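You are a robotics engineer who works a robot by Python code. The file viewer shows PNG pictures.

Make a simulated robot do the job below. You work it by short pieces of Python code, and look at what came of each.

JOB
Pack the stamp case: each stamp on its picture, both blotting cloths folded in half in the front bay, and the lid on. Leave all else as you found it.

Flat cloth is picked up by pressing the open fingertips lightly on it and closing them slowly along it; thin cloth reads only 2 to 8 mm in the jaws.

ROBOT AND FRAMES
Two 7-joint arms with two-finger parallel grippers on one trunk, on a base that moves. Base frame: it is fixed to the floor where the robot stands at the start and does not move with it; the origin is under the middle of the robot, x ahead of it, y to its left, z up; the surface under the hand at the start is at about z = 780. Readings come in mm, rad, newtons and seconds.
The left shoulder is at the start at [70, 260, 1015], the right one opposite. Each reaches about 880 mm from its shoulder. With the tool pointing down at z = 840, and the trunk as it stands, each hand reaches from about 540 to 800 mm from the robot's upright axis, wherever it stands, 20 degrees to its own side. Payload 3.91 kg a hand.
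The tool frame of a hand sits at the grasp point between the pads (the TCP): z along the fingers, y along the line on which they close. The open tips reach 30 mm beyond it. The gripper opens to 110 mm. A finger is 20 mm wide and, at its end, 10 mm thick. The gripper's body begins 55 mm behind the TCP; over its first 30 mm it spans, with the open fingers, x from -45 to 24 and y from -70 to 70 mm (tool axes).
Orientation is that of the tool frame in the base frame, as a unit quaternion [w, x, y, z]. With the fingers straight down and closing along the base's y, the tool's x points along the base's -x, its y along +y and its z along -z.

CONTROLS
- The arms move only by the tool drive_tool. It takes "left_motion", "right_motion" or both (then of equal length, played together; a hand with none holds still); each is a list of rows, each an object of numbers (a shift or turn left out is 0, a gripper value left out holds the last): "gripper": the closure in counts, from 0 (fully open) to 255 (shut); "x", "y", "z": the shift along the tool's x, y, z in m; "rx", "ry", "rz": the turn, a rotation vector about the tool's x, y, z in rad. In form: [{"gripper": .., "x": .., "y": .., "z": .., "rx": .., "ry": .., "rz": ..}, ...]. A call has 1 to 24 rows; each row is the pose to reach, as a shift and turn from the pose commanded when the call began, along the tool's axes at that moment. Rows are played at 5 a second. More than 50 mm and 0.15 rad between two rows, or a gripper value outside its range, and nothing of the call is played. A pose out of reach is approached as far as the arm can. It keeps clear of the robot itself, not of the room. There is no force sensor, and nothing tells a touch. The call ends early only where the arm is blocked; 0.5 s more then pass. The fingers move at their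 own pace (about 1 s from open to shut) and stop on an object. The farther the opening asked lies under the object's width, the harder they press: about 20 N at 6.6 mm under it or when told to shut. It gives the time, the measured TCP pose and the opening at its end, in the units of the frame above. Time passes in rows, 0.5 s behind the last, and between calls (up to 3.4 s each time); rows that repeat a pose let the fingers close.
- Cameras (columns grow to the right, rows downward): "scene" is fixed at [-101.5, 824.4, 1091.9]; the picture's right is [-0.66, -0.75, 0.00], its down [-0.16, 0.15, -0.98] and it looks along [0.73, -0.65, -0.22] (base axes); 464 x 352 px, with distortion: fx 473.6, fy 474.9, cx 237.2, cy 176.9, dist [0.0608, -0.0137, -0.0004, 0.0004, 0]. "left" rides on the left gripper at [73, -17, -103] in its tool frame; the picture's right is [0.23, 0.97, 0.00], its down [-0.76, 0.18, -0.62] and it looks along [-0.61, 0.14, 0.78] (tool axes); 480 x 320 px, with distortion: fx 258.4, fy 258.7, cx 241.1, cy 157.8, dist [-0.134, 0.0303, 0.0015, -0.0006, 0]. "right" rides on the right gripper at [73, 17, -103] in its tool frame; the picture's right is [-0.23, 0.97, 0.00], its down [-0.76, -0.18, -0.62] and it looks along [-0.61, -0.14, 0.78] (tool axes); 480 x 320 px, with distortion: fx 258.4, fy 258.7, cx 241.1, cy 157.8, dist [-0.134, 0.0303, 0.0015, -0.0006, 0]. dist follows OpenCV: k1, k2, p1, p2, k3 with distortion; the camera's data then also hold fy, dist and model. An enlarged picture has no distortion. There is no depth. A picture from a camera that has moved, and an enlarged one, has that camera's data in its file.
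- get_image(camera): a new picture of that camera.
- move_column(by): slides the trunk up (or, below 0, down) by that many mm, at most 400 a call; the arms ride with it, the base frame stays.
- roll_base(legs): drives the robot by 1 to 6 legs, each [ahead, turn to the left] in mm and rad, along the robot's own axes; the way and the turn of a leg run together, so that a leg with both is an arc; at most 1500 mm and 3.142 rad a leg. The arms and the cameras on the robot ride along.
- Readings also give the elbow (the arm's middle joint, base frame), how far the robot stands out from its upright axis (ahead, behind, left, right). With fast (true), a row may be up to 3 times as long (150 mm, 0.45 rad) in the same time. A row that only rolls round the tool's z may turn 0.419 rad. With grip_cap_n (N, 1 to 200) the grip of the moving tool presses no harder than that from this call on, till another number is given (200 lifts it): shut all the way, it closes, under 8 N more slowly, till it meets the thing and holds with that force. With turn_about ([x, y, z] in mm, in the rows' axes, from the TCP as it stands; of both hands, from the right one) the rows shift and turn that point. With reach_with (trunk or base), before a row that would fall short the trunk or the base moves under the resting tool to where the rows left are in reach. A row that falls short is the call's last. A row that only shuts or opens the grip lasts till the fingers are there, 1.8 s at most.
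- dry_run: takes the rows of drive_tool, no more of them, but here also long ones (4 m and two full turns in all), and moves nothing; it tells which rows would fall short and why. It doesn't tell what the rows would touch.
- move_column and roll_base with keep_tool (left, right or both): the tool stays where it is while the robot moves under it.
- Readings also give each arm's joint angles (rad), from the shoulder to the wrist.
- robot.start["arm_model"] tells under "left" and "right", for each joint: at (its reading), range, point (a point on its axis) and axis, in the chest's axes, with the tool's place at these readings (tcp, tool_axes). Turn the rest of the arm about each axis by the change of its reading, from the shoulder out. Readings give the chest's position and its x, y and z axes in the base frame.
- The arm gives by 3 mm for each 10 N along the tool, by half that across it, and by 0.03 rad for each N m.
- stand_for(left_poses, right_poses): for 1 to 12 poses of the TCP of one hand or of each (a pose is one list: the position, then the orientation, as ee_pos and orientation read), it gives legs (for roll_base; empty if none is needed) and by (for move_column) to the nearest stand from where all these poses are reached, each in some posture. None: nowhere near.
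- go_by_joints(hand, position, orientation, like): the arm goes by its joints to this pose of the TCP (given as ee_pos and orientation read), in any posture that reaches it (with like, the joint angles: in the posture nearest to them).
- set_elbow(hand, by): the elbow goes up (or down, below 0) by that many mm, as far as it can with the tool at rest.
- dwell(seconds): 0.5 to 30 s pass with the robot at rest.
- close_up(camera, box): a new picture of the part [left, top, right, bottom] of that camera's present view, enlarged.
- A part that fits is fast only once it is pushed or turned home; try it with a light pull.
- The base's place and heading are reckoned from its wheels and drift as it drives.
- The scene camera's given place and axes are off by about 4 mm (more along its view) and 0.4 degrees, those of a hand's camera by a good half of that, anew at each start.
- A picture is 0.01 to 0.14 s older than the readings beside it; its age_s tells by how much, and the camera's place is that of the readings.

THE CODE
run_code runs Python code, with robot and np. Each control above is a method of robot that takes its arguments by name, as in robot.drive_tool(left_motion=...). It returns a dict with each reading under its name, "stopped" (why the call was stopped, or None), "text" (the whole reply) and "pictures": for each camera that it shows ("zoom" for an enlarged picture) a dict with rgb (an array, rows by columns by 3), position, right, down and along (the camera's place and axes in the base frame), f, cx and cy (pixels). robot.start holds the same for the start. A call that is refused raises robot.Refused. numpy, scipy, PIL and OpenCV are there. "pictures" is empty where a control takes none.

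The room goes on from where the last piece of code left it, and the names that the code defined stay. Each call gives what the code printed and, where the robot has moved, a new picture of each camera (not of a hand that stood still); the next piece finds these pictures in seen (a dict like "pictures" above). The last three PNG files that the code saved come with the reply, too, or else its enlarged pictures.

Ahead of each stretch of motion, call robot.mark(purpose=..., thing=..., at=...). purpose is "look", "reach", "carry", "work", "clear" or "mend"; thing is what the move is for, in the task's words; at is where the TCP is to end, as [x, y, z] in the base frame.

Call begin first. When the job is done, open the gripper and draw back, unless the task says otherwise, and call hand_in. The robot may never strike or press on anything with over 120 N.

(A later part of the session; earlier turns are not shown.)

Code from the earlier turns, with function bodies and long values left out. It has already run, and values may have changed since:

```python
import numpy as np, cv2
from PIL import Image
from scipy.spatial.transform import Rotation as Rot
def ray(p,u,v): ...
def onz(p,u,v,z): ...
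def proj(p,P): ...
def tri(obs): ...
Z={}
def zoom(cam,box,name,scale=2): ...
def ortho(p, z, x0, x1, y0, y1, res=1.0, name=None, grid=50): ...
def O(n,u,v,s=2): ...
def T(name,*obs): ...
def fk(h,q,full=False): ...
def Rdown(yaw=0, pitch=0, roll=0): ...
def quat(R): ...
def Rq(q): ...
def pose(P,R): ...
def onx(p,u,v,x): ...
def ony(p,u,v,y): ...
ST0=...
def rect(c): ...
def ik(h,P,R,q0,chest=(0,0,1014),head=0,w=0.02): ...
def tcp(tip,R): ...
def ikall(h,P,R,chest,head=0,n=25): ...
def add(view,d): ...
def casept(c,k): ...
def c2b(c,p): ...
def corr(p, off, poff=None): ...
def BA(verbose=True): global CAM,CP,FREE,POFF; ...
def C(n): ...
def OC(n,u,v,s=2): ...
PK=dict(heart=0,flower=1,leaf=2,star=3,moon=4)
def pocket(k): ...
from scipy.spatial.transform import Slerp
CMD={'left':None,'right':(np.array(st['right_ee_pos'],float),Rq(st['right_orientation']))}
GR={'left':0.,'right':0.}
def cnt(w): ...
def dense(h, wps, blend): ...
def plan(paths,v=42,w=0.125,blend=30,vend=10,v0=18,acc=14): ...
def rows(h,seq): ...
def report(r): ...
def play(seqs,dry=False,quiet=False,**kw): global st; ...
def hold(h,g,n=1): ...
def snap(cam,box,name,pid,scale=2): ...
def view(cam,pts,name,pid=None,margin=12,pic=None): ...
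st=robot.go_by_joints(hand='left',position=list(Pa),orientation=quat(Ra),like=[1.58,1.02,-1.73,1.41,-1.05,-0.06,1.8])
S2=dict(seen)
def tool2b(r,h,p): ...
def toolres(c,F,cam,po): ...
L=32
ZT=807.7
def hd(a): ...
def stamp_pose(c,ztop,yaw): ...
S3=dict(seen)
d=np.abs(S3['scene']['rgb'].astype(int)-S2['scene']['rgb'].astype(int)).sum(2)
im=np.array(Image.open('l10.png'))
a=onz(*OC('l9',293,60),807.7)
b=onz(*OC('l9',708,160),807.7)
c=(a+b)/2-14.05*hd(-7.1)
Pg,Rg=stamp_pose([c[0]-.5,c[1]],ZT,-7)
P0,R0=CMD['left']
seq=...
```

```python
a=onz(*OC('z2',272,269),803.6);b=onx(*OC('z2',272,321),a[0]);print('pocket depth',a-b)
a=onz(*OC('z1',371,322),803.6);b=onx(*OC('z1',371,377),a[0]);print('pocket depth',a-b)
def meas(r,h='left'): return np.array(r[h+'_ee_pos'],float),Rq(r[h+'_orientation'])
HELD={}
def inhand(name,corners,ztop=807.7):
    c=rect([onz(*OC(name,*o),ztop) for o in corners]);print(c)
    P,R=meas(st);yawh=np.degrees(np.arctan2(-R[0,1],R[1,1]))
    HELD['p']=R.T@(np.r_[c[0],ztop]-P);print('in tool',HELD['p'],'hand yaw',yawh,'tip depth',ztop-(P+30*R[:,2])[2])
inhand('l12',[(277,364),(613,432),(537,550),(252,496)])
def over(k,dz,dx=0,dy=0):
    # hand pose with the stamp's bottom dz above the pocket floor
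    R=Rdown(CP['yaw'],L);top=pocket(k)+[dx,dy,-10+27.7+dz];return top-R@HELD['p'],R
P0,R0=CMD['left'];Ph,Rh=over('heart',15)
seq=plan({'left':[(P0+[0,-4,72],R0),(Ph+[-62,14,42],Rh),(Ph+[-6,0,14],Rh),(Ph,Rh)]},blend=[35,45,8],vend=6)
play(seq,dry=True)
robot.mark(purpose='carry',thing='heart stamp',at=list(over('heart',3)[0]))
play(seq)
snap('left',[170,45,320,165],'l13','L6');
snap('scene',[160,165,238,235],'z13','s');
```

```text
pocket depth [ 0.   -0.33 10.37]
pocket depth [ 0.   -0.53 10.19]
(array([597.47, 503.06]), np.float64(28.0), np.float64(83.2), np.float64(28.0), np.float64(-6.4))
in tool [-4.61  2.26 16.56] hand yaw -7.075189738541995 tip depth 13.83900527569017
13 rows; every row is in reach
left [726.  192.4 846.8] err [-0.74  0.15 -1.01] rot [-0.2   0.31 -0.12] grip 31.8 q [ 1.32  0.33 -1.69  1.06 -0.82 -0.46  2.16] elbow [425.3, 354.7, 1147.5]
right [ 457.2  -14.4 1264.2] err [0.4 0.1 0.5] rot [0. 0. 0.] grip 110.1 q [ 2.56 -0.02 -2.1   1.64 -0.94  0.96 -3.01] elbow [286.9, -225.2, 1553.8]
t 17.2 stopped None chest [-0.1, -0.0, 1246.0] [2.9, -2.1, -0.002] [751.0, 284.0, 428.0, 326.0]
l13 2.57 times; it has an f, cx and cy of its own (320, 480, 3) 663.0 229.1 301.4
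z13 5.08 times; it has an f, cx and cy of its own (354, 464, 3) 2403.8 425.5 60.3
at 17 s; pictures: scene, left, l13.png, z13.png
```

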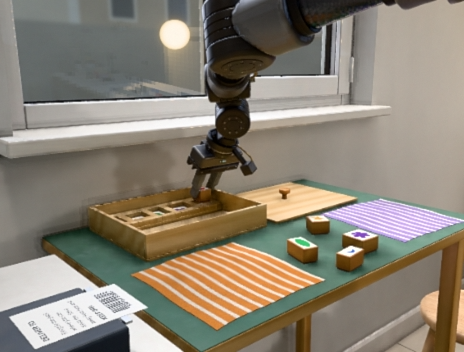

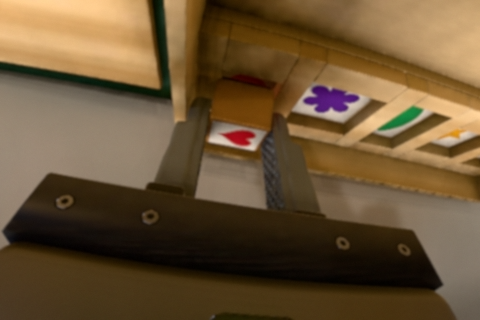

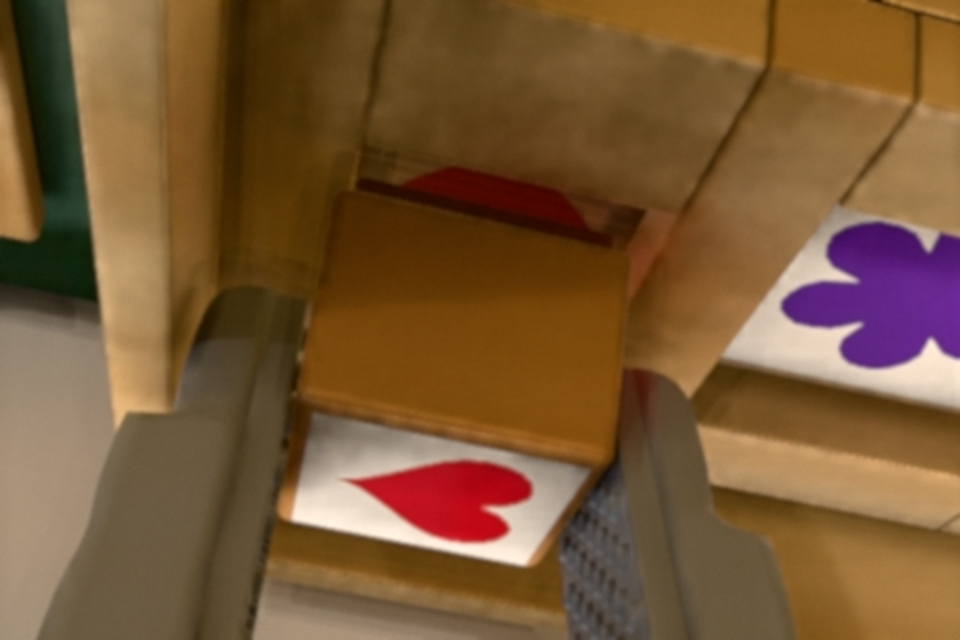

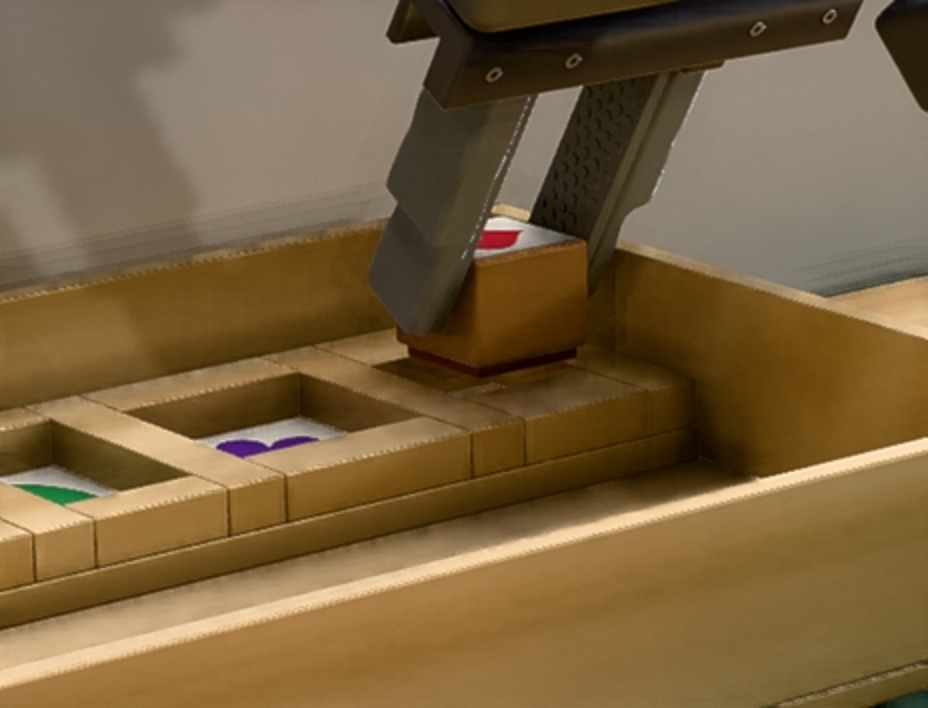

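```python
def intool(name,u,v,tz,r=None):
    P,R=meas(r or st);o,d=ray(*OC(name,u,v));o=R.T@(o-P);d=R.T@d;return o+d*(tz-o[2])/d[2]
add('l13',{'s1':(765,67),'s2':(916,102),'n0':(361,147),'n1':(681,213),'n2':(841,205),'f2':(693,423)})
add('z13',{'s4':(228,487),'s3':(286,474),'s2':(470,431),'s1':(524,417),'s5':(33,531),'f2':(299,373),'f3':(122,412),'f4':(50,419),'n2':(425,414),'f1':(371,366)})
BA(False);print(POFF['L6'],CAM['left'])
for k in PK: print(k,pocket(k))
P,R=meas(st);top=P+R@HELD['p'];print('pred top',top)
print('label',rect([onz(*OC('l13',*o),top[2]) for o in [(311,411),(590,467),(528,566),(290,519)]]))
T('near-left top',OC('l13',614,460),OC('z13',474,263));T('near-right top',OC('l13',298,397),OC('z13',585,240))
T('near-left bottom',OC('l13',630,252),OC('z13',477,369));T('near-right bottom',OC('l13',339,191),OC('z13',586,342))
for k in('n0','n1'): print(k,casept(CP,k))
print(intool('l13',306,296,30),intool('l13',624,367,30))
```

```text
[-0.34 -0.16 -0.29  0.03  0.03 -0.12] [ 2.37 -1.27 -0.05  0.14 -0.06 -0.15]
heart [739.54 194.74 803.75]
flower [739.86 250.64 803.75]
leaf [740.16 305.72 803.75]
star [740.45 356.51 803.75]
moon [740.72 405.59 803.75]
pred top [738.64 194.5  835.13]
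label (array([735.39, 191.21]), np.float64(27.6), np.float64(89.1), np.float64(26.9), np.float64(0.0))
near-left top [722.9  207.41 833.64] [0.2 0.2]
near-right top [722.82 176.17 833.69] [0.2 0.2]
near-left bottom [722.93 207.11 809.28] [0.2 0.2]
near-right bottom [722.59 176.43 809.98] [0.2 0.2]
n0 [722.26 177.95 803.75]
n1 [722.45 211.72 803.75]
[ 10.15 -17.43  30.  ] [ 9.7  18.12 30.  ]
at 17 s; pictures: none, as the robot has not moved
```

```python
P0,R0=CMD['left'];P1=P0+[1.0,3.1,0]
robot.mark(purpose='carry',thing='heart stamp',at=list(P1+[0,0,-9.5]))
play({'left':[(P1+[0,0,-1],R0,255),(P1+[0,0,-3],R0,255),(P1+[0,0,-6.5],R0,255),(P1+[0,0,-9.5],R0,255)]})
snap('left',[170,45,320,165],'l14','L7');
snap('scene',[160,165,238,235],'z14','s');
```

```text
left [727.7 194.5 838.1] err [-0.04 -0.85 -0.21] rot [-0.01  0.2   0.05] grip 31.8 q [ 1.3   0.33 -1.7   1.04 -0.8  -0.45  2.14] elbow [422.6, 351.2, 1143.6]
right [ 457.3  -14.4 1264.1] err [0.5 0.1 0.4] rot [0. 0. 0.] grip 110.1 q [ 2.56 -0.02 -2.1   1.64 -0.94  0.96 -3.01] elbow [286.9, -225.2, 1553.8]
t 18.3 stopped None chest [-0.0, -0.0, 1246.0] [2.9, -2.1, -0.002] [753.0, 284.0, 427.0, 326.0]
l14 2.57 times; it has an f, cx and cy of its own (320, 480, 3) 663.0 229.1 301.4
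z14 5.08 times; it has an f, cx and cy of its own (354, 464, 3) 2403.8 425.5 60.3
at 18 s; pictures: scene, left, l14.png, z14.png
```

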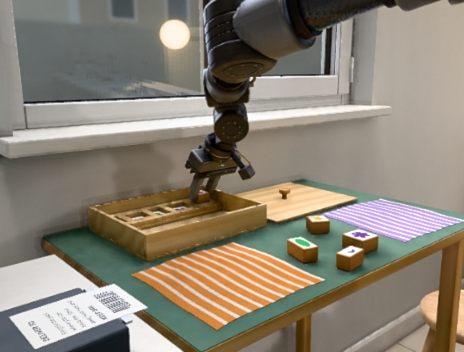

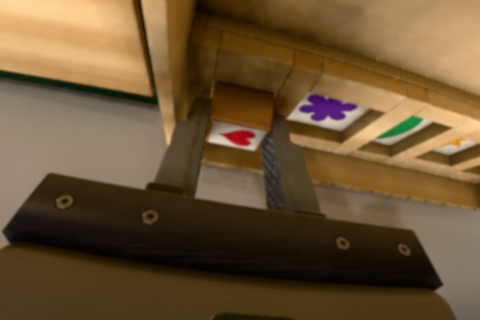

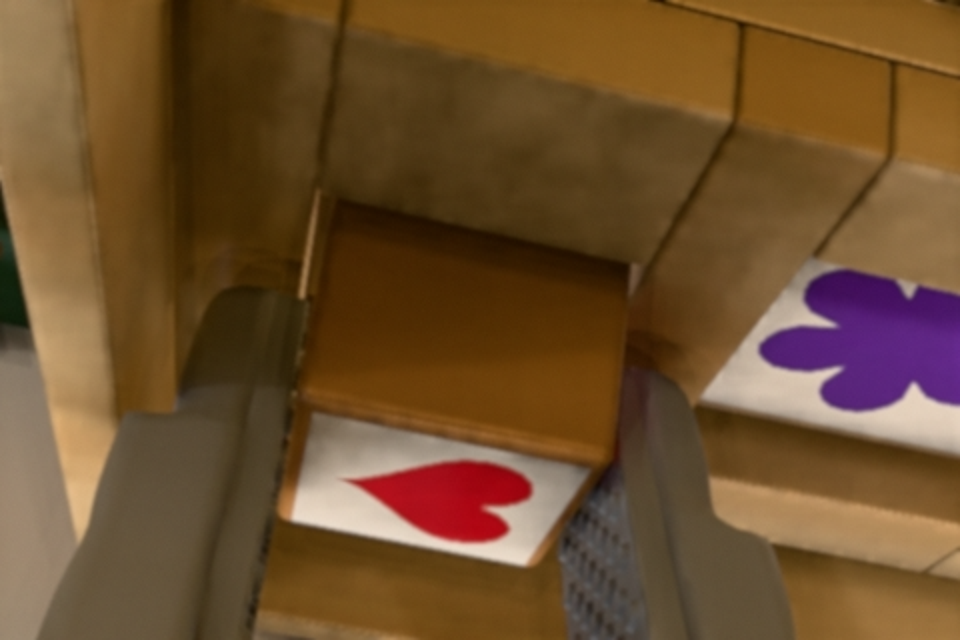

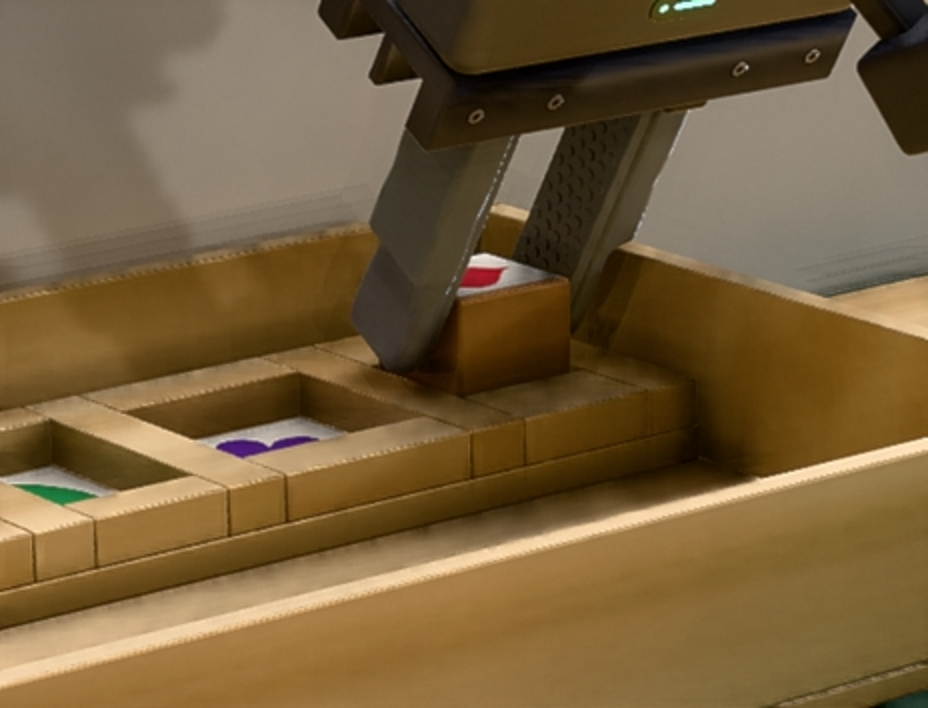

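```python
STP={k:rect([onz(*OC(*o),ZT-0.7) for o in v]) for k,v in ST0.items()}
for k in STP: print(k,STP[k])
print('star r1',rect([onz(*OC('r1',*o),ZT) for o in [(316,105),(491,179),(380,383),(214,317)]]))
DEP=11.5;FW=3.5
def to_stamp(c,yaw,wd,rel):
    P0,R0=CMD['left'];Pg,Rg=stamp_pose(c,ZT,yaw)
    mid=(P0+Pg)/2;mid[2]=905
    return plan({'left':[(P0+[-6,0,22],R0,rel),(P0+[-60,0,62],R0,rel),(Pg-45*Rg[:,2]+[0,0,32],Rg,cnt(wd+18)),(Pg,Rg,cnt(wd+18))]},blend=[10,35,30],vend=6,v0=12),Pg
rel=cnt(36.5)
robot.mark(purpose='clear',thing='heart stamp',at=list(CMD['left'][0]))
play({'left':hold('left',rel)},quiet=True);print(st['left_grip_width'])
seq,Pg=to_stamp([470.3,102.8],-31.3,37,rel)
r=play(seq,dry=True)
assert 'every row' in r['text']
robot.mark(purpose='reach',thing='star stamp',at=list(Pg))
play(seq)
snap('scene',[160,165,238,235],'z15','s');
```

```text
star (array([471.45, 101.55]), np.float64(36.6), np.float64(-120.5), np.float64(36.4), np.float64(149.0))
leaf (array([400.25, 230.09]), np.float64(29.7), np.float64(-103.7), np.float64(51.8), np.float64(164.6))
flower (array([358.66, 120.46]), np.float64(45.8), np.float64(-92.7), np.float64(44.0), np.float64(177.5))
moon (array([323.06, 200.43]), np.float64(46.4), np.float64(-83.6), np.float64(24.6), np.float64(-174.0))
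heart (array([689.38, 482.47]), np.float64(31.1), np.float64(-97.0), np.float64(31.2), np.float64(171.4))
star r1 (array([470.78, 102.15]), np.float64(34.1), np.float64(58.3), np.float64(34.1), np.float64(-31.5))
36.5
13 rows; every row is in reach
left [457.9 106.4 821.7] err [-1.81 -2.84  0.06] rot [ 0.23 -0.12  0.12] grip 54.6 q [ 1.13  0.54 -1.75  2.04 -0.84 -0.91  2.14] elbow [373.9, 426.7, 1095.0]
right [ 457.1  -14.3 1264.2] err [0.3 0.2 0.5] rot [0. 0. 0.] grip 110.1 q [ 2.56 -0.02 -2.1   1.64 -0.94  0.95 -3.01] elbow [291.1, -227.0, 1554.5]
t 22.4 stopped None chest [0.1, -0.9, 1245.0] [2.9, -2.1, -0.002] [504.0, 284.0, 496.0, 326.0]
z15 5.08 times; it has an f, cx and cy of its own (354, 464, 3) 2403.8 425.5 60.3
at 22 s; pictures: scene, left, z15.png
```

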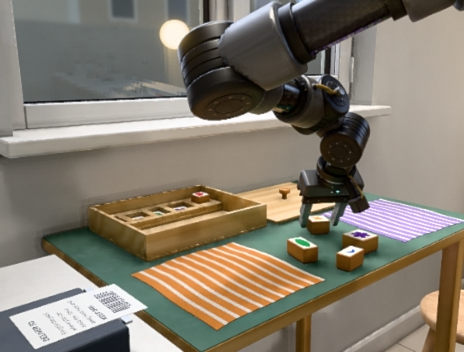

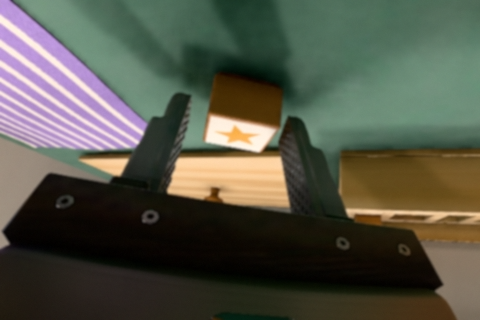

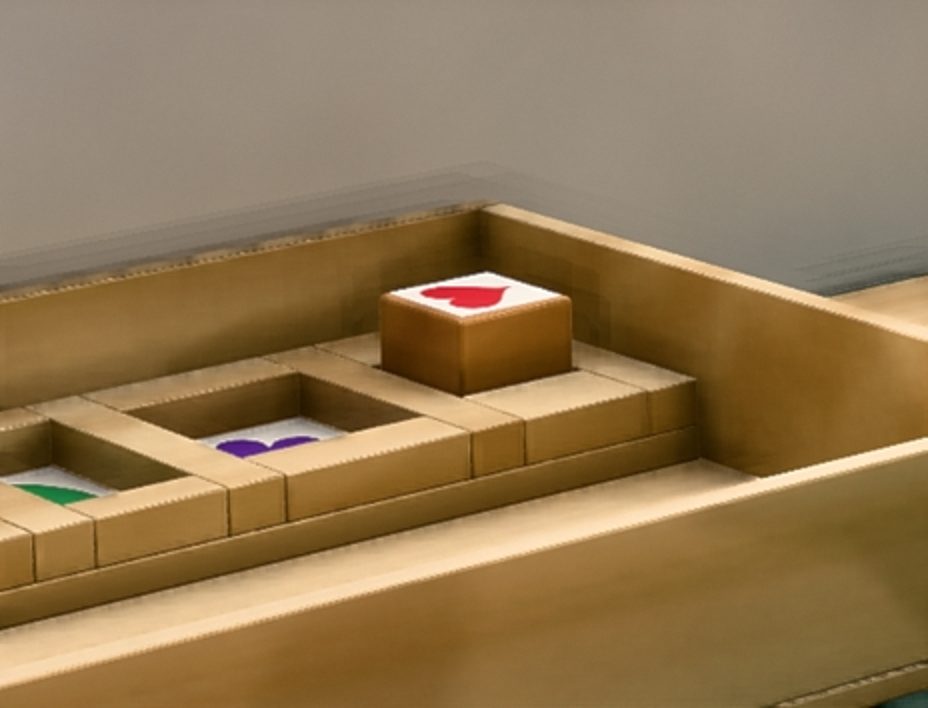

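```python
def label_corners(name,seed):
    im=Z[name]['rgb'];hsv=cv2.cvtColor(cv2.GaussianBlur(im,(3,3),0),cv2.COLOR_RGB2HSV)
    b=im[:,:,2].astype(np.float32)
    u,v=[int(round(x)) for x in seed];patch=b[max(0,v-25):v+25,max(0,u-60):u+60]
    hi=np.percentile(patch,85);m=((b>0.68*hi)&(hsv[:,:,1]<90)).astype(np.uint8)
    m=cv2.morphologyEx(m,cv2.MORPH_OPEN,np.ones((2,2),np.uint8))
    n,lab,stt,cen=cv2.connectedComponentsWithStats(m)
    sub=lab[max(0,v-20):v+20,max(0,u-55):u+55];ids=[i for i in np.unique(sub) if i>0 and (sub==i).sum()>40]
    pts=np.argwhere(np.isin(lab,ids))[:,::-1].astype(np.float32)
    hull=cv2.convexHull(pts)
    for eps in np.arange(2,30,1.):
        ap=cv2.approxPolyDP(hull,eps,True)
        if len(ap)<=4: break
    c=(ap[:,0]+.5)*2-.5
    o=np.array(Image.open(name+'.png'));cv2.polylines(o,[c.round().astype(np.int32)],True,(255,0,255),1);Image.fromarray(o).save(name+'.png')
    return [tuple(x) for x in c]
robot.mark(purpose='reach',thing='star stamp',at=list(CMD['left'][0]))
play({'left':hold('left',255)},grip_cap_n=6)
snap('left',[175,60,315,170],'l15','L8');
P,R=meas(st);cs=label_corners('l15',proj(C('l15'),P+R@np.array([-3,0,19.]))[0]);print(np.round(cs))
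inhand('l15',cs)
```

```text
left [458.9 108.3 822.1] err [-0.81 -0.94  0.46] rot [ 0.12 -0.09  0.09] grip 37.5 q [ 1.13  0.54 -1.74  2.04 -0.84 -0.91  2.14] elbow [371.1, 429.9, 1095.9]
right [ 457.   -14.4 1264.2] err [0.2 0.1 0.5] rot [0. 0. 0.] grip 110.1 q [ 2.56 -0.02 -2.1   1.64 -0.94  0.95 -3.01] elbow [290.9, -227.1, 1553.9]
t 24.1 stopped None chest [-0.0, -1.0, 1245.1] [2.9, -2.1, -0.002] [504.0, 284.0, 497.0, 326.0]
l15 2.82 times; it has an f, cx and cy of its own (320, 480, 3) 729.7 228.1 285.0
[[634. 408.]
 [550. 532.]
 [246. 476.]
 [270. 330.]]
(array([472.17, 100.84]), np.float64(33.3), np.float64(-30.7), np.float64(33.9), np.float64(-121.3))
in tool [-5.27  0.46 20.28] hand yaw -31.209784404522484 tip depth 11.037828913837302
at 24 s; pictures: scene, left, l15.png
```

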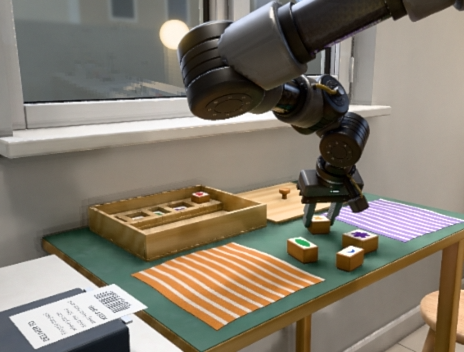

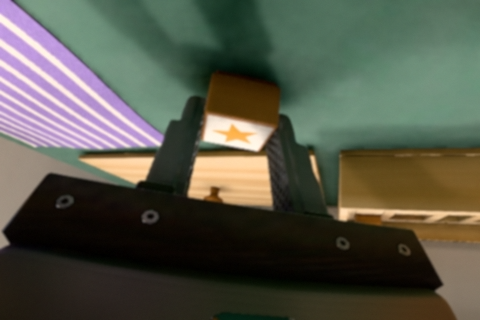

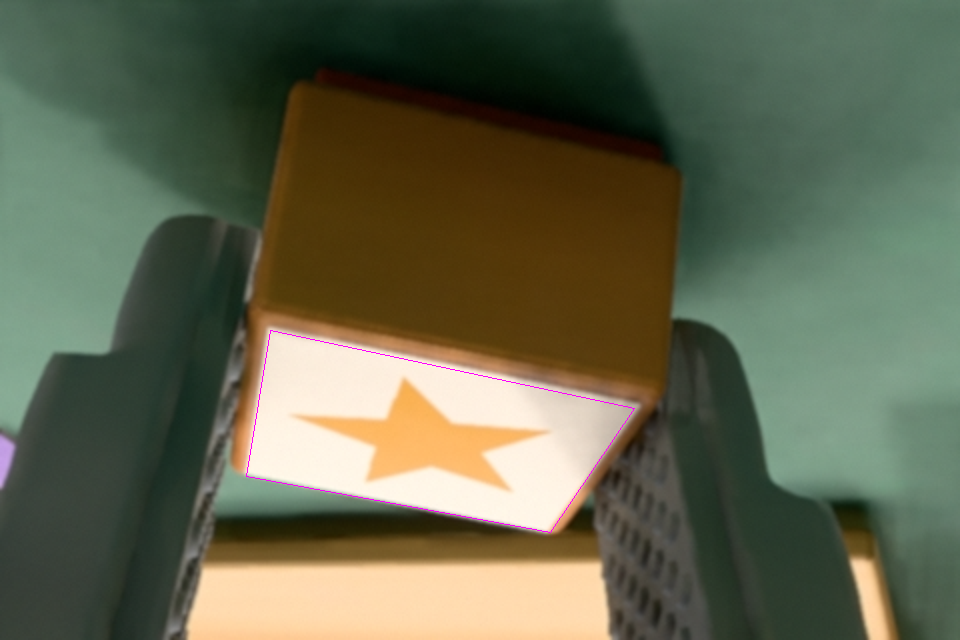

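```python
def to_pocket(k,dz=16):
    P0,R0=CMD['left'];Ph,Rh=over(k,dz)
    Rm=Slerp([0,1],Rot.from_matrix([R0,Rh]))(.15).as_matrix()
    return plan({'left':[(P0+[4,4,74],R0),(Ph+[-62,0,42],Rh),(Ph+[-6,0,14],Rh),(Ph,Rh)]},blend=[40,45,8],vend=5)
def shift_held(d):
    HELD['p']=HELD['p']+d*np.array([-np.cos(np.radians(L)),0,np.sin(np.radians(L))]);HELD['p'][1]=0
shift_held(-0.8)
seq=to_pocket('star');r=play(seq,dry=True);assert 'every row' in r['text']
robot.mark(purpose='carry',thing='star stamp',at=list(over('star',2)[0]))
play(seq)
snap('left',[165,35,325,165],'l16','L9');
snap('scene',[105,180,183,250],'z16','s');
```

```text
14 rows; every row is in reach
left [724.6 358.3 851.3] err [-1.43  1.71 -0.56] rot [-0.2   0.31 -0.21] grip 37.5 q [ 1.29  0.62 -1.64  1.08 -0.74 -0.31  1.91] elbow [383.5, 454.9, 1154.9]
right [ 457.1  -14.2 1264.2] err [0.3 0.3 0.5] rot [0. 0. 0.] grip 110.1 q [ 2.56 -0.02 -2.1   1.64 -0.94  0.95 -3.01] elbow [290.9, -227.1, 1553.9]
t 27.4 stopped None chest [0.1, -0.9, 1245.0] [2.9, -2.1, -0.002] [749.0, 284.0, 523.0, 326.0]
l16 2.35 times; it has an f, cx and cy of its own (320, 480, 3) 607.5 229.8 302.9
z16 5.09 times; it has an f, cx and cy of its own (354, 464, 3) 2409.4 704.3 -15.9
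at 27 s; pictures: scene, left, l16.png, z16.png
```

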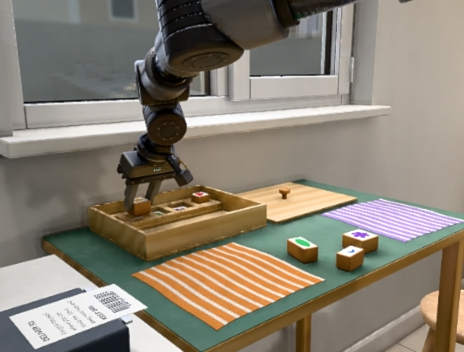

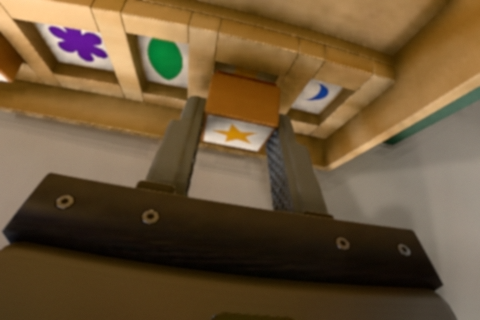

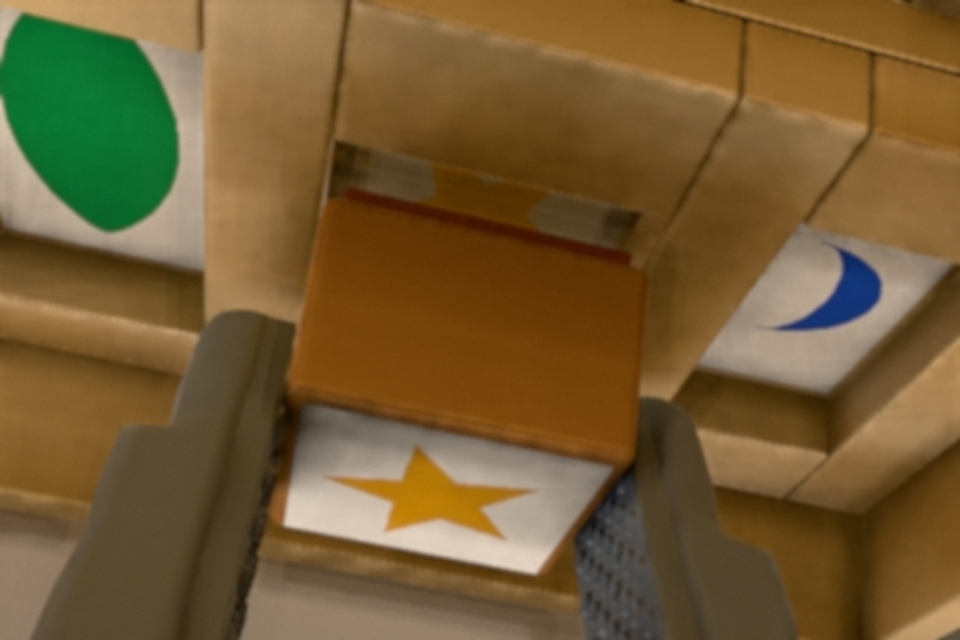

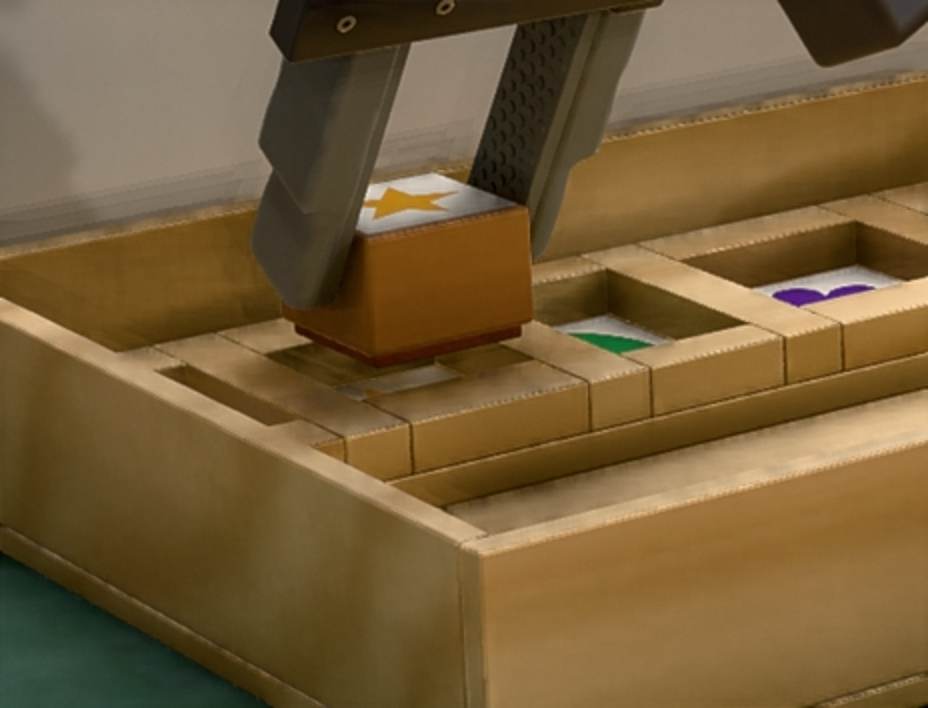

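```python
add('l16',{'s7':(740,97),'s8':(869,130),'n6':(335,139),'n7':(668,220),'n8':(806,224),'n5':(201,53),'f5':(204,333),'f9':(829,454)})
add('z16',{'s8':(344,438),'s7':(410,423),'s6':(587,382),'s5':(650,367),'s4':(783,336),'s3':(841,323),'n6':(535,359),'f4':(607,269),'n4':(749,323),'f2':(857,222),'f8':(186,364)})
BA(False);print(POFF['L9'])
def hovercheck(k,ln,zn,pts,depth):
    X=[T(n,OC(ln,*a),OC(zn,*b)) for n,(a,b) in zip(('L top','R top','L bot','R bot'),pts)]
    i=PK[k];n0,n1=casept(CP,'n%d'%(2*i)),casept(CP,'n%d'%(2*i+1));print('pocket near',n0,n1,'centre',pocket(k),'depth',2*CP['d%d'%i])
    b=(X[2]+X[3])/2;t=(X[0]+X[1])/2;c=b+hd(CP['yaw'])*(depth/2-0.4)
    print('stamp centre',c,'top-bot',t-b,'yaw',np.degrees(np.arctan2(-(X[0]+X[2]-X[1]-X[3])[0],(X[0]+X[2]-X[1]-X[3])[1])))
    d=pocket(k)-c;d[2]=(CP['zt']+CP['hb']-10.3)-(b[2]-3.1);print('to seat',d);return d
d=hovercheck('star','l16','z16',[((636,457),(365,239)),((289,388),(528,208)),((646,267),(372,360)),((326,196),(533,319))],37.4)
r=robot.get_image(camera='left');print(r['pictures']['left']['position'],Z['l16']['position'])
```

```text
[-0.89 -0.35  0.11 -0.03 -0.02  0.04]
L top [719.38 374.74 836.73] [0.1 0.1]
R top [720.19 337.28 836.25] [0.2 0.2]
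L bot [720.15 374.26 811.63] [0.2 0.2]
R bot [719.56 337.35 812.64] [0.2 0.2]
pocket near [720.63 336.69 803.72] [720.86 376.76 803.72] centre [740.81 356.61 803.72] depth 40.13684474948914
stamp centre [738.15 355.7  812.13] top-bot [-0.07  0.2  24.36] yaw 0.17583700311420003
to seat [  2.66   0.91 -15.62]
[609.3 340.2 900.5] [609.3 340.2 900.5]
at 27 s; pictures: none, as the robot has not moved
```

```python
def lower(k,d,gap):
    P0,R0=CMD['left'];P1=P0+[d[0],d[1],0];dz=d[2]+gap
    robot.mark(purpose='carry',thing=k+' stamp',at=list(P1+[0,0,dz]))
    play({'left':[(P1+[0,0,f*dz],R0,255) for f in (.08,.22,.45,.75,1)]})
lower('star',[2.5,0.8,d[2]],1.3)
snap('left',[165,35,325,165],'l17','L10');
snap('scene',[105,180,183,250],'z17','s');
```

```text
left [729.5 358.1 837.5] err [ 0.97  0.71 -0.04] rot [-0.09  0.31 -0.18] grip 37.5 q [ 1.27  0.59 -1.64  1.01 -0.7  -0.29  1.88] elbow [384.3, 446.4, 1145.1]
right [ 457.2  -14.3 1264.2] err [0.4 0.2 0.5] rot [0. 0. 0.] grip 110.1 q [ 2.56 -0.02 -2.1   1.64 -0.94  0.95 -3.01] elbow [290.9, -227.1, 1553.9]
t 28.9 stopped None chest [0.3, -1.0, 1245.0] [2.9, -2.1, -0.002] [753.0, 284.0, 514.0, 326.0]
l17 2.35 times; it has an f, cx and cy of its own (320, 480, 3) 607.5 229.8 302.9
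z17 5.09 times; it has an f, cx and cy of its own (354, 464, 3) 2409.4 704.3 -15.9
at 29 s; pictures: scene, left, l17.png, z17.png
```

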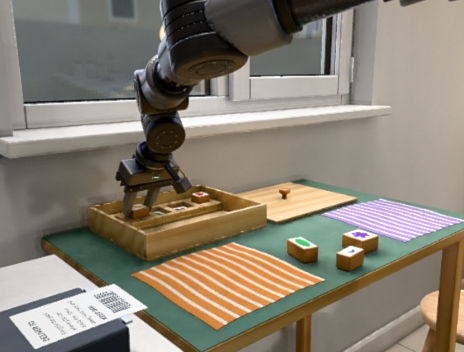

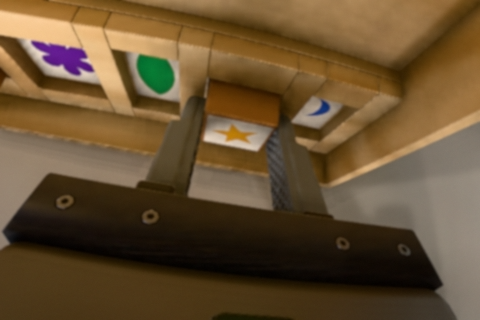

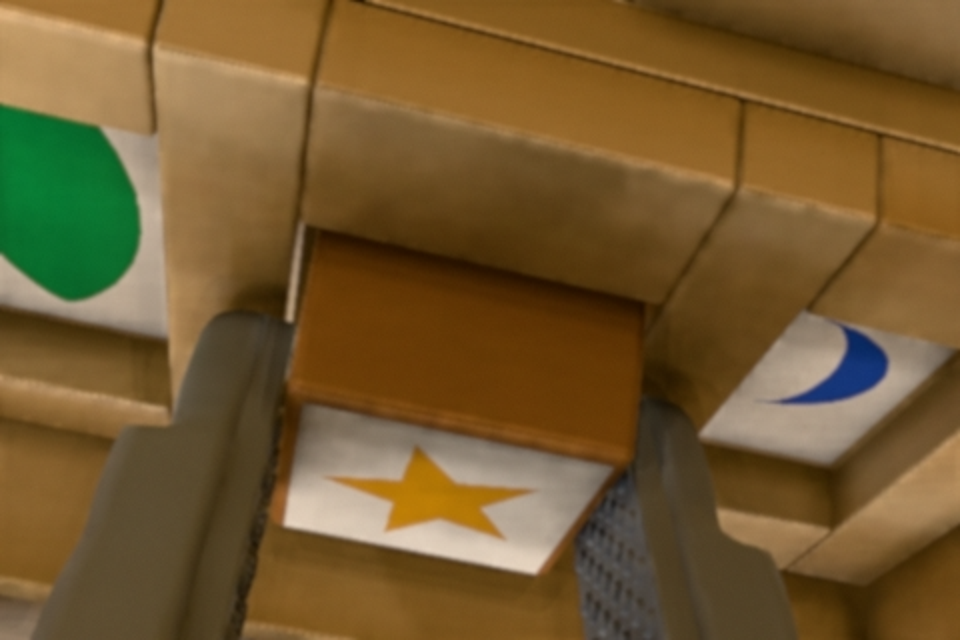

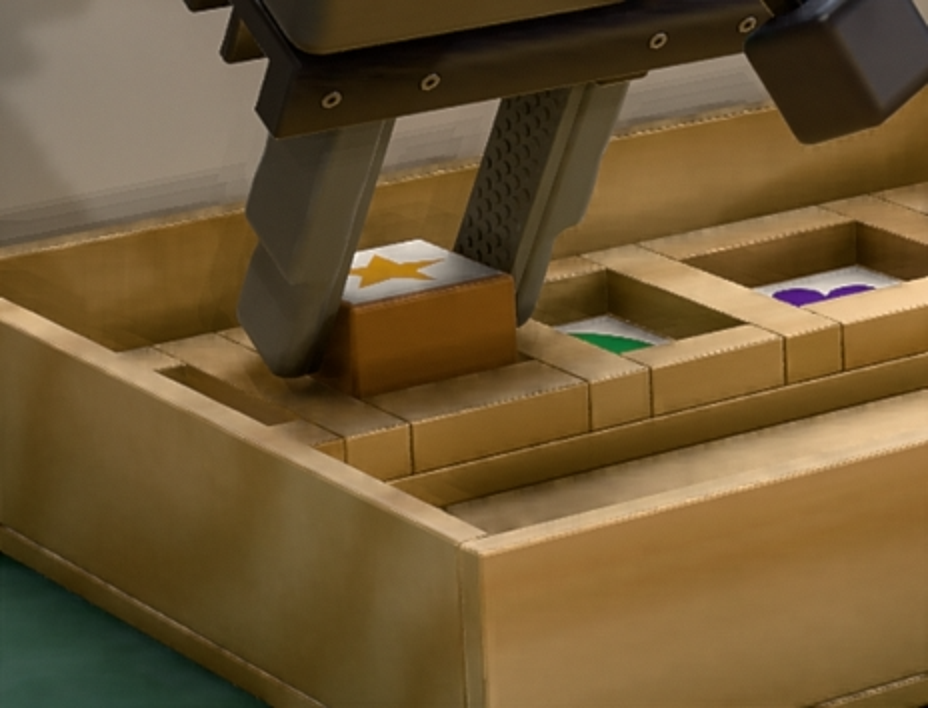

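```python
def next_stamp(prev,wprev,k,c,yaw,wd):
    rel=cnt(wprev+5.5)
    g=GR['left'];GR['left']=rel
    seq,Pg=to_stamp(c,yaw,wd,rel);GR['left']=g
    r=play(seq,dry=True);assert 'every row' in r['text']
    robot.mark(purpose='clear',thing=prev+' stamp',at=list(CMD['left'][0]))
    play({'left':hold('left',rel)},quiet=True)
    robot.mark(purpose='reach',thing=k+' stamp',at=list(Pg))
    play(seq)
def grip_stamp(name,pid):
    play({'left':hold('left',255)},grip_cap_n=6)
    snap('left',[170,55,320,175],name,pid)
    P,R=meas(st);cs=label_corners(name,proj(C(name),P+R@np.array([-3,0,19.]))[0]);print(np.round(cs).tolist())
    inhand(name,cs)
next_stamp('star',37.5,'leaf',[399.8,230.7],-14.6,30)
grip_stamp('l18','L11')
snap('scene',[105,180,183,250],'z18','s');
```

```text
15 rows; every row is in reach
left [386.5 233.2 822.7] err [-1.3  -0.63  1.06] rot [0.07 0.16 0.27] grip 47.5 q [ 1.07  0.86 -1.85  2.31 -0.72 -1.14  2.25] elbow [301.2, 527.7, 1110.0]
right [ 456.9  -13.7 1264.3] err [0.1 0.8 0.6] rot [-0.11  0.    0.  ] grip 110.1 q [ 2.56 -0.02 -2.09  1.64 -0.94  0.95 -3.01] elbow [288.8, -225.9, 1554.9]
t 33.4 stopped None chest [-0.1, -0.4, 1245.2] [2.9, -2.1, -0.002] [504.0, 284.0, 601.0, 326.0]
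left [386.6 233.  823.1] err [-1.2  -0.83  1.46] rot [-0.01  0.17  0.13] grip 29.7 q [ 1.07  0.86 -1.85  2.31 -0.71 -1.13  2.25] elbow [301.6, 528.9, 1108.0]
right [ 457.1  -14.4 1264.2] err [0.3 0.1 0.5] rot [0. 0. 0.] grip 110.1 q [ 2.56 -0.02 -2.09  1.64 -0.94  0.95 -3.01] elbow [288.8, -225.9, 1554.9]
t 35.1 stopped None chest [0.1, -1.0, 1245.2] [2.9, -2.1, -0.002] [504.0, 284.0, 601.0, 326.0]
l18 2.58 times; it has an f, cx and cy of its own (320, 480, 3) 667.1 229.0 275.1
[[614.0, 332.0], [502.0, 516.0], [296.0, 478.0], [344.0, 274.0]]
(array([399.51, 230.82]), np.float64(49.0), np.float64(-14.2), np.float64(25.6), np.float64(-104.0))
in tool [-2.96  1.13 19.96] hand yaw -14.47257773321695 tip depth 10.0873065684234
z18 5.09 times; it has an f, cx and cy of its own (354, 464, 3) 2409.4 704.3 -15.9
at 35 s; pictures: scene, left, l18.png, z18.png
```

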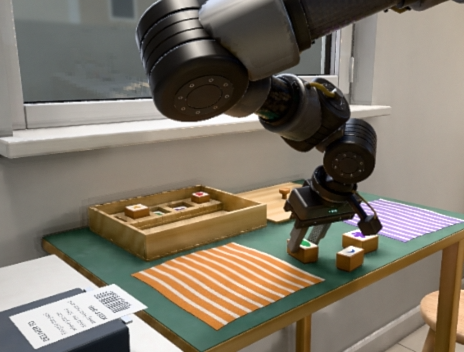

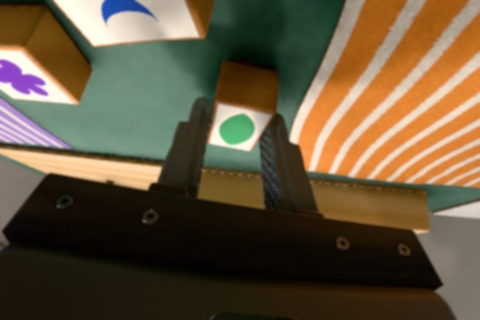

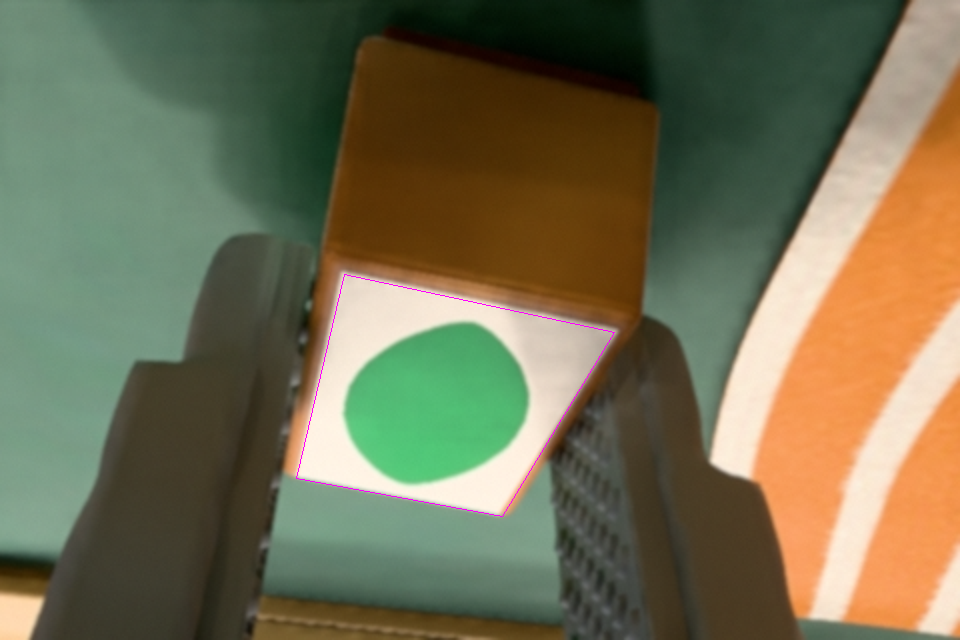

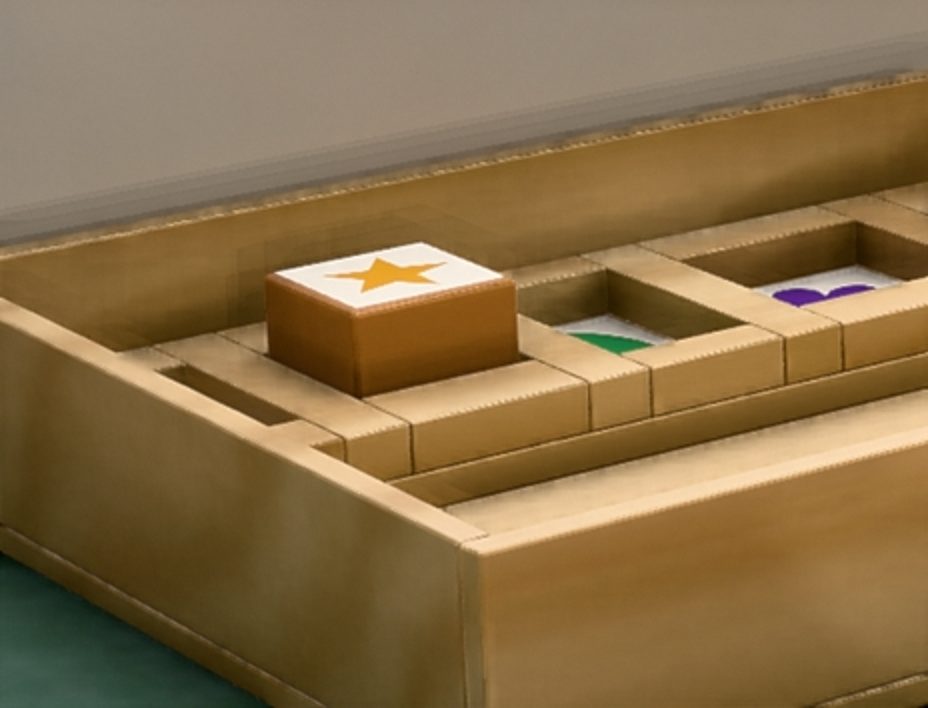

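```python
shift_held(-1.2)
seq=to_pocket('leaf');r=play(seq,dry=True);assert 'every row' in r['text']
robot.mark(purpose='carry',thing='leaf stamp',at=list(over('leaf',2)[0]))
play(seq)
snap('left',[165,25,325,155],'l19','L12');
snap('scene',[125,175,203,245],'z19','s');
```

```text
13 rows; every row is in reach
left [727.8 307.6 853.6] err [-0.84  1.81  0.82] rot [-0.12  0.2  -0.07] grip 29.7 q [ 1.38  0.53 -1.83  1.12 -0.71 -0.3   2.1 ] elbow [403.9, 425.3, 1169.9]
right [ 457.2  -14.3 1264.2] err [0.4 0.2 0.5] rot [0. 0. 0.] grip 110.1 q [ 2.57 -0.02 -2.1   1.63 -0.94  0.96 -3.01] elbow [286.0, -231.2, 1552.2]
t 38.2 stopped None chest [-0.5, 0.1, 1244.1] [2.9, -2.1, -0.002] [752.0, 284.0, 503.0, 326.0]
l19 2.33 times; it has an f, cx and cy of its own (320, 480, 3) 602.1 229.8 326.3
z19 5.09 times; it has an f, cx and cy of its own (354, 464, 3) 2409.4 603.3 9.4
at 38 s; pictures: scene, left, l19.png, z19.png
```

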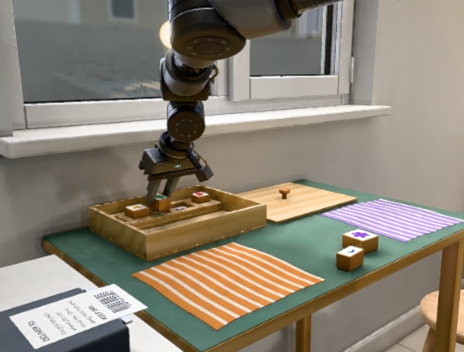

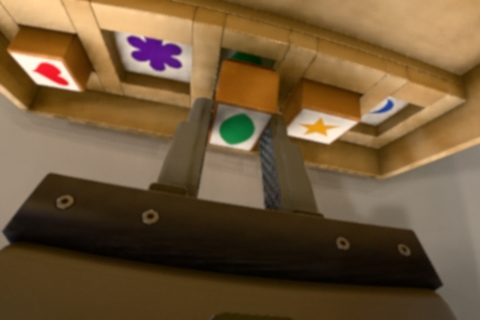

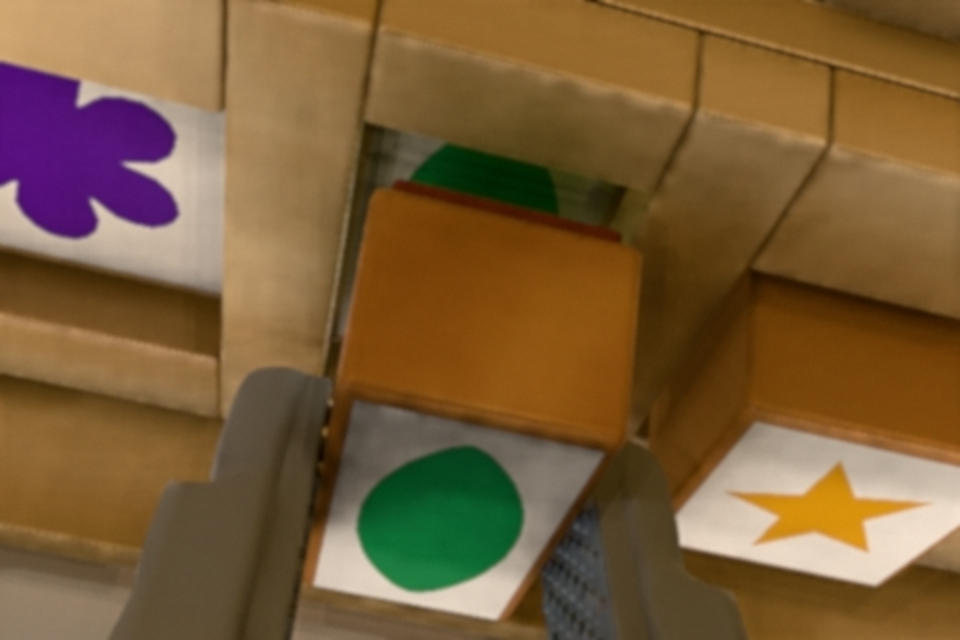

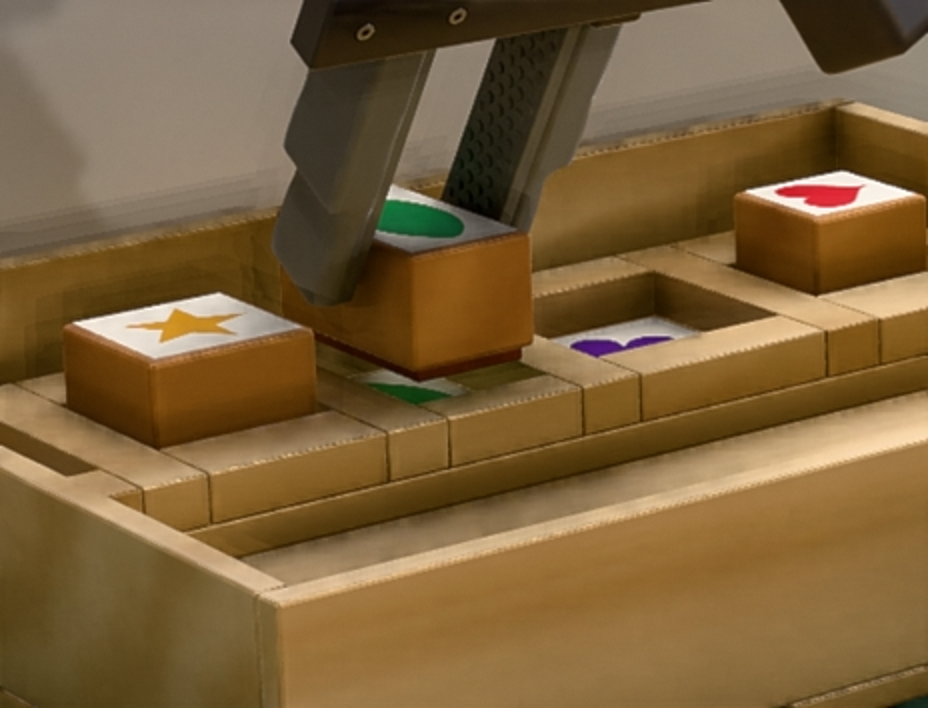

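```python
add('l19',{'s4':(376,28),'s5':(695,107),'s6':(831,143),'n4':(364,122),'n5':(653,193),'n6':(750,268),'n3':(223,112),'f3':(219,358)})
add('z19',{'s8':(142,489),'s7':(209,474),'s6':(386,432),'s5':(448,417),'s4':(582,387),'s3':(640,374),'s2':(826,331),'s1':(879,318),'n4':(548,373),'f2':(655,271),'n2':(779,314)})
BA(False);print(POFF['L12'])
d=hovercheck('leaf','l19','z19',[((624,444),(413,260)),((339,385),(530,232)),((643,250),(415,373)),((372,187),(534,343))],53)
print(CMD['left'][0],Z['l19']['position'])
```

```text
[-0.09 -0.75  0.29 -0.03 -0.01 -0.02]
L top [713.13 321.52 834.74] [0.5 0.5]
R top [713.77 292.48 834.95] [0.1 0.1]
L bot [713.55 321.81 810.47] [0.4 0.4]
R bot [713.99 292.14 810.64] [0. 0.]
pocket near [712.42 289.89 803.7 ] [712.59 322.21 803.7 ] centre [740.52 305.91 803.7 ] depth 56.03312794169731
stamp centre [739.87 306.84 810.56] top-bot [-0.32  0.03 24.29] yaw 1.0489442399844187
to seat [  0.65  -0.93 -14.05]
[728.64 305.79 852.78] [611.2 292.1 900.2]
at 38 s; pictures: none, as the robot has not moved
```

```python
lower('leaf',[0.5,-1.1,d[2]],1.0)
snap('left',[165,25,325,155],'l20','L13');
snap('scene',[125,175,203,245],'z20','s');
```

```text
left [729.  307.  838.5] err [-0.14  2.31 -1.23] rot [-0.12  0.2  -0.07] grip 29.7 q [ 1.36  0.51 -1.86  1.08 -0.67 -0.28  2.1 ] elbow [405.5, 417.5, 1165.4]
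right [ 457.2  -14.2 1264.1] err [0.4 0.3 0.4] rot [0. 0. 0.] grip 110.1 q [ 2.56 -0.02 -2.1   1.64 -0.94  0.96 -3.01] elbow [288.4, -223.8, 1552.4]
t 39.7 stopped None chest [0.4, 0.5, 1245.5] [2.9, -2.1, -0.002] [754.0, 284.0, 496.0, 326.0]
l20 2.33 times; it has an f, cx and cy of its own (320, 480, 3) 602.1 229.8 326.3
z20 5.09 times; it has an f, cx and cy of its own (354, 464, 3) 2409.4 603.3 9.4
at 40 s; pictures: scene, left, l20.png, z20.png
```

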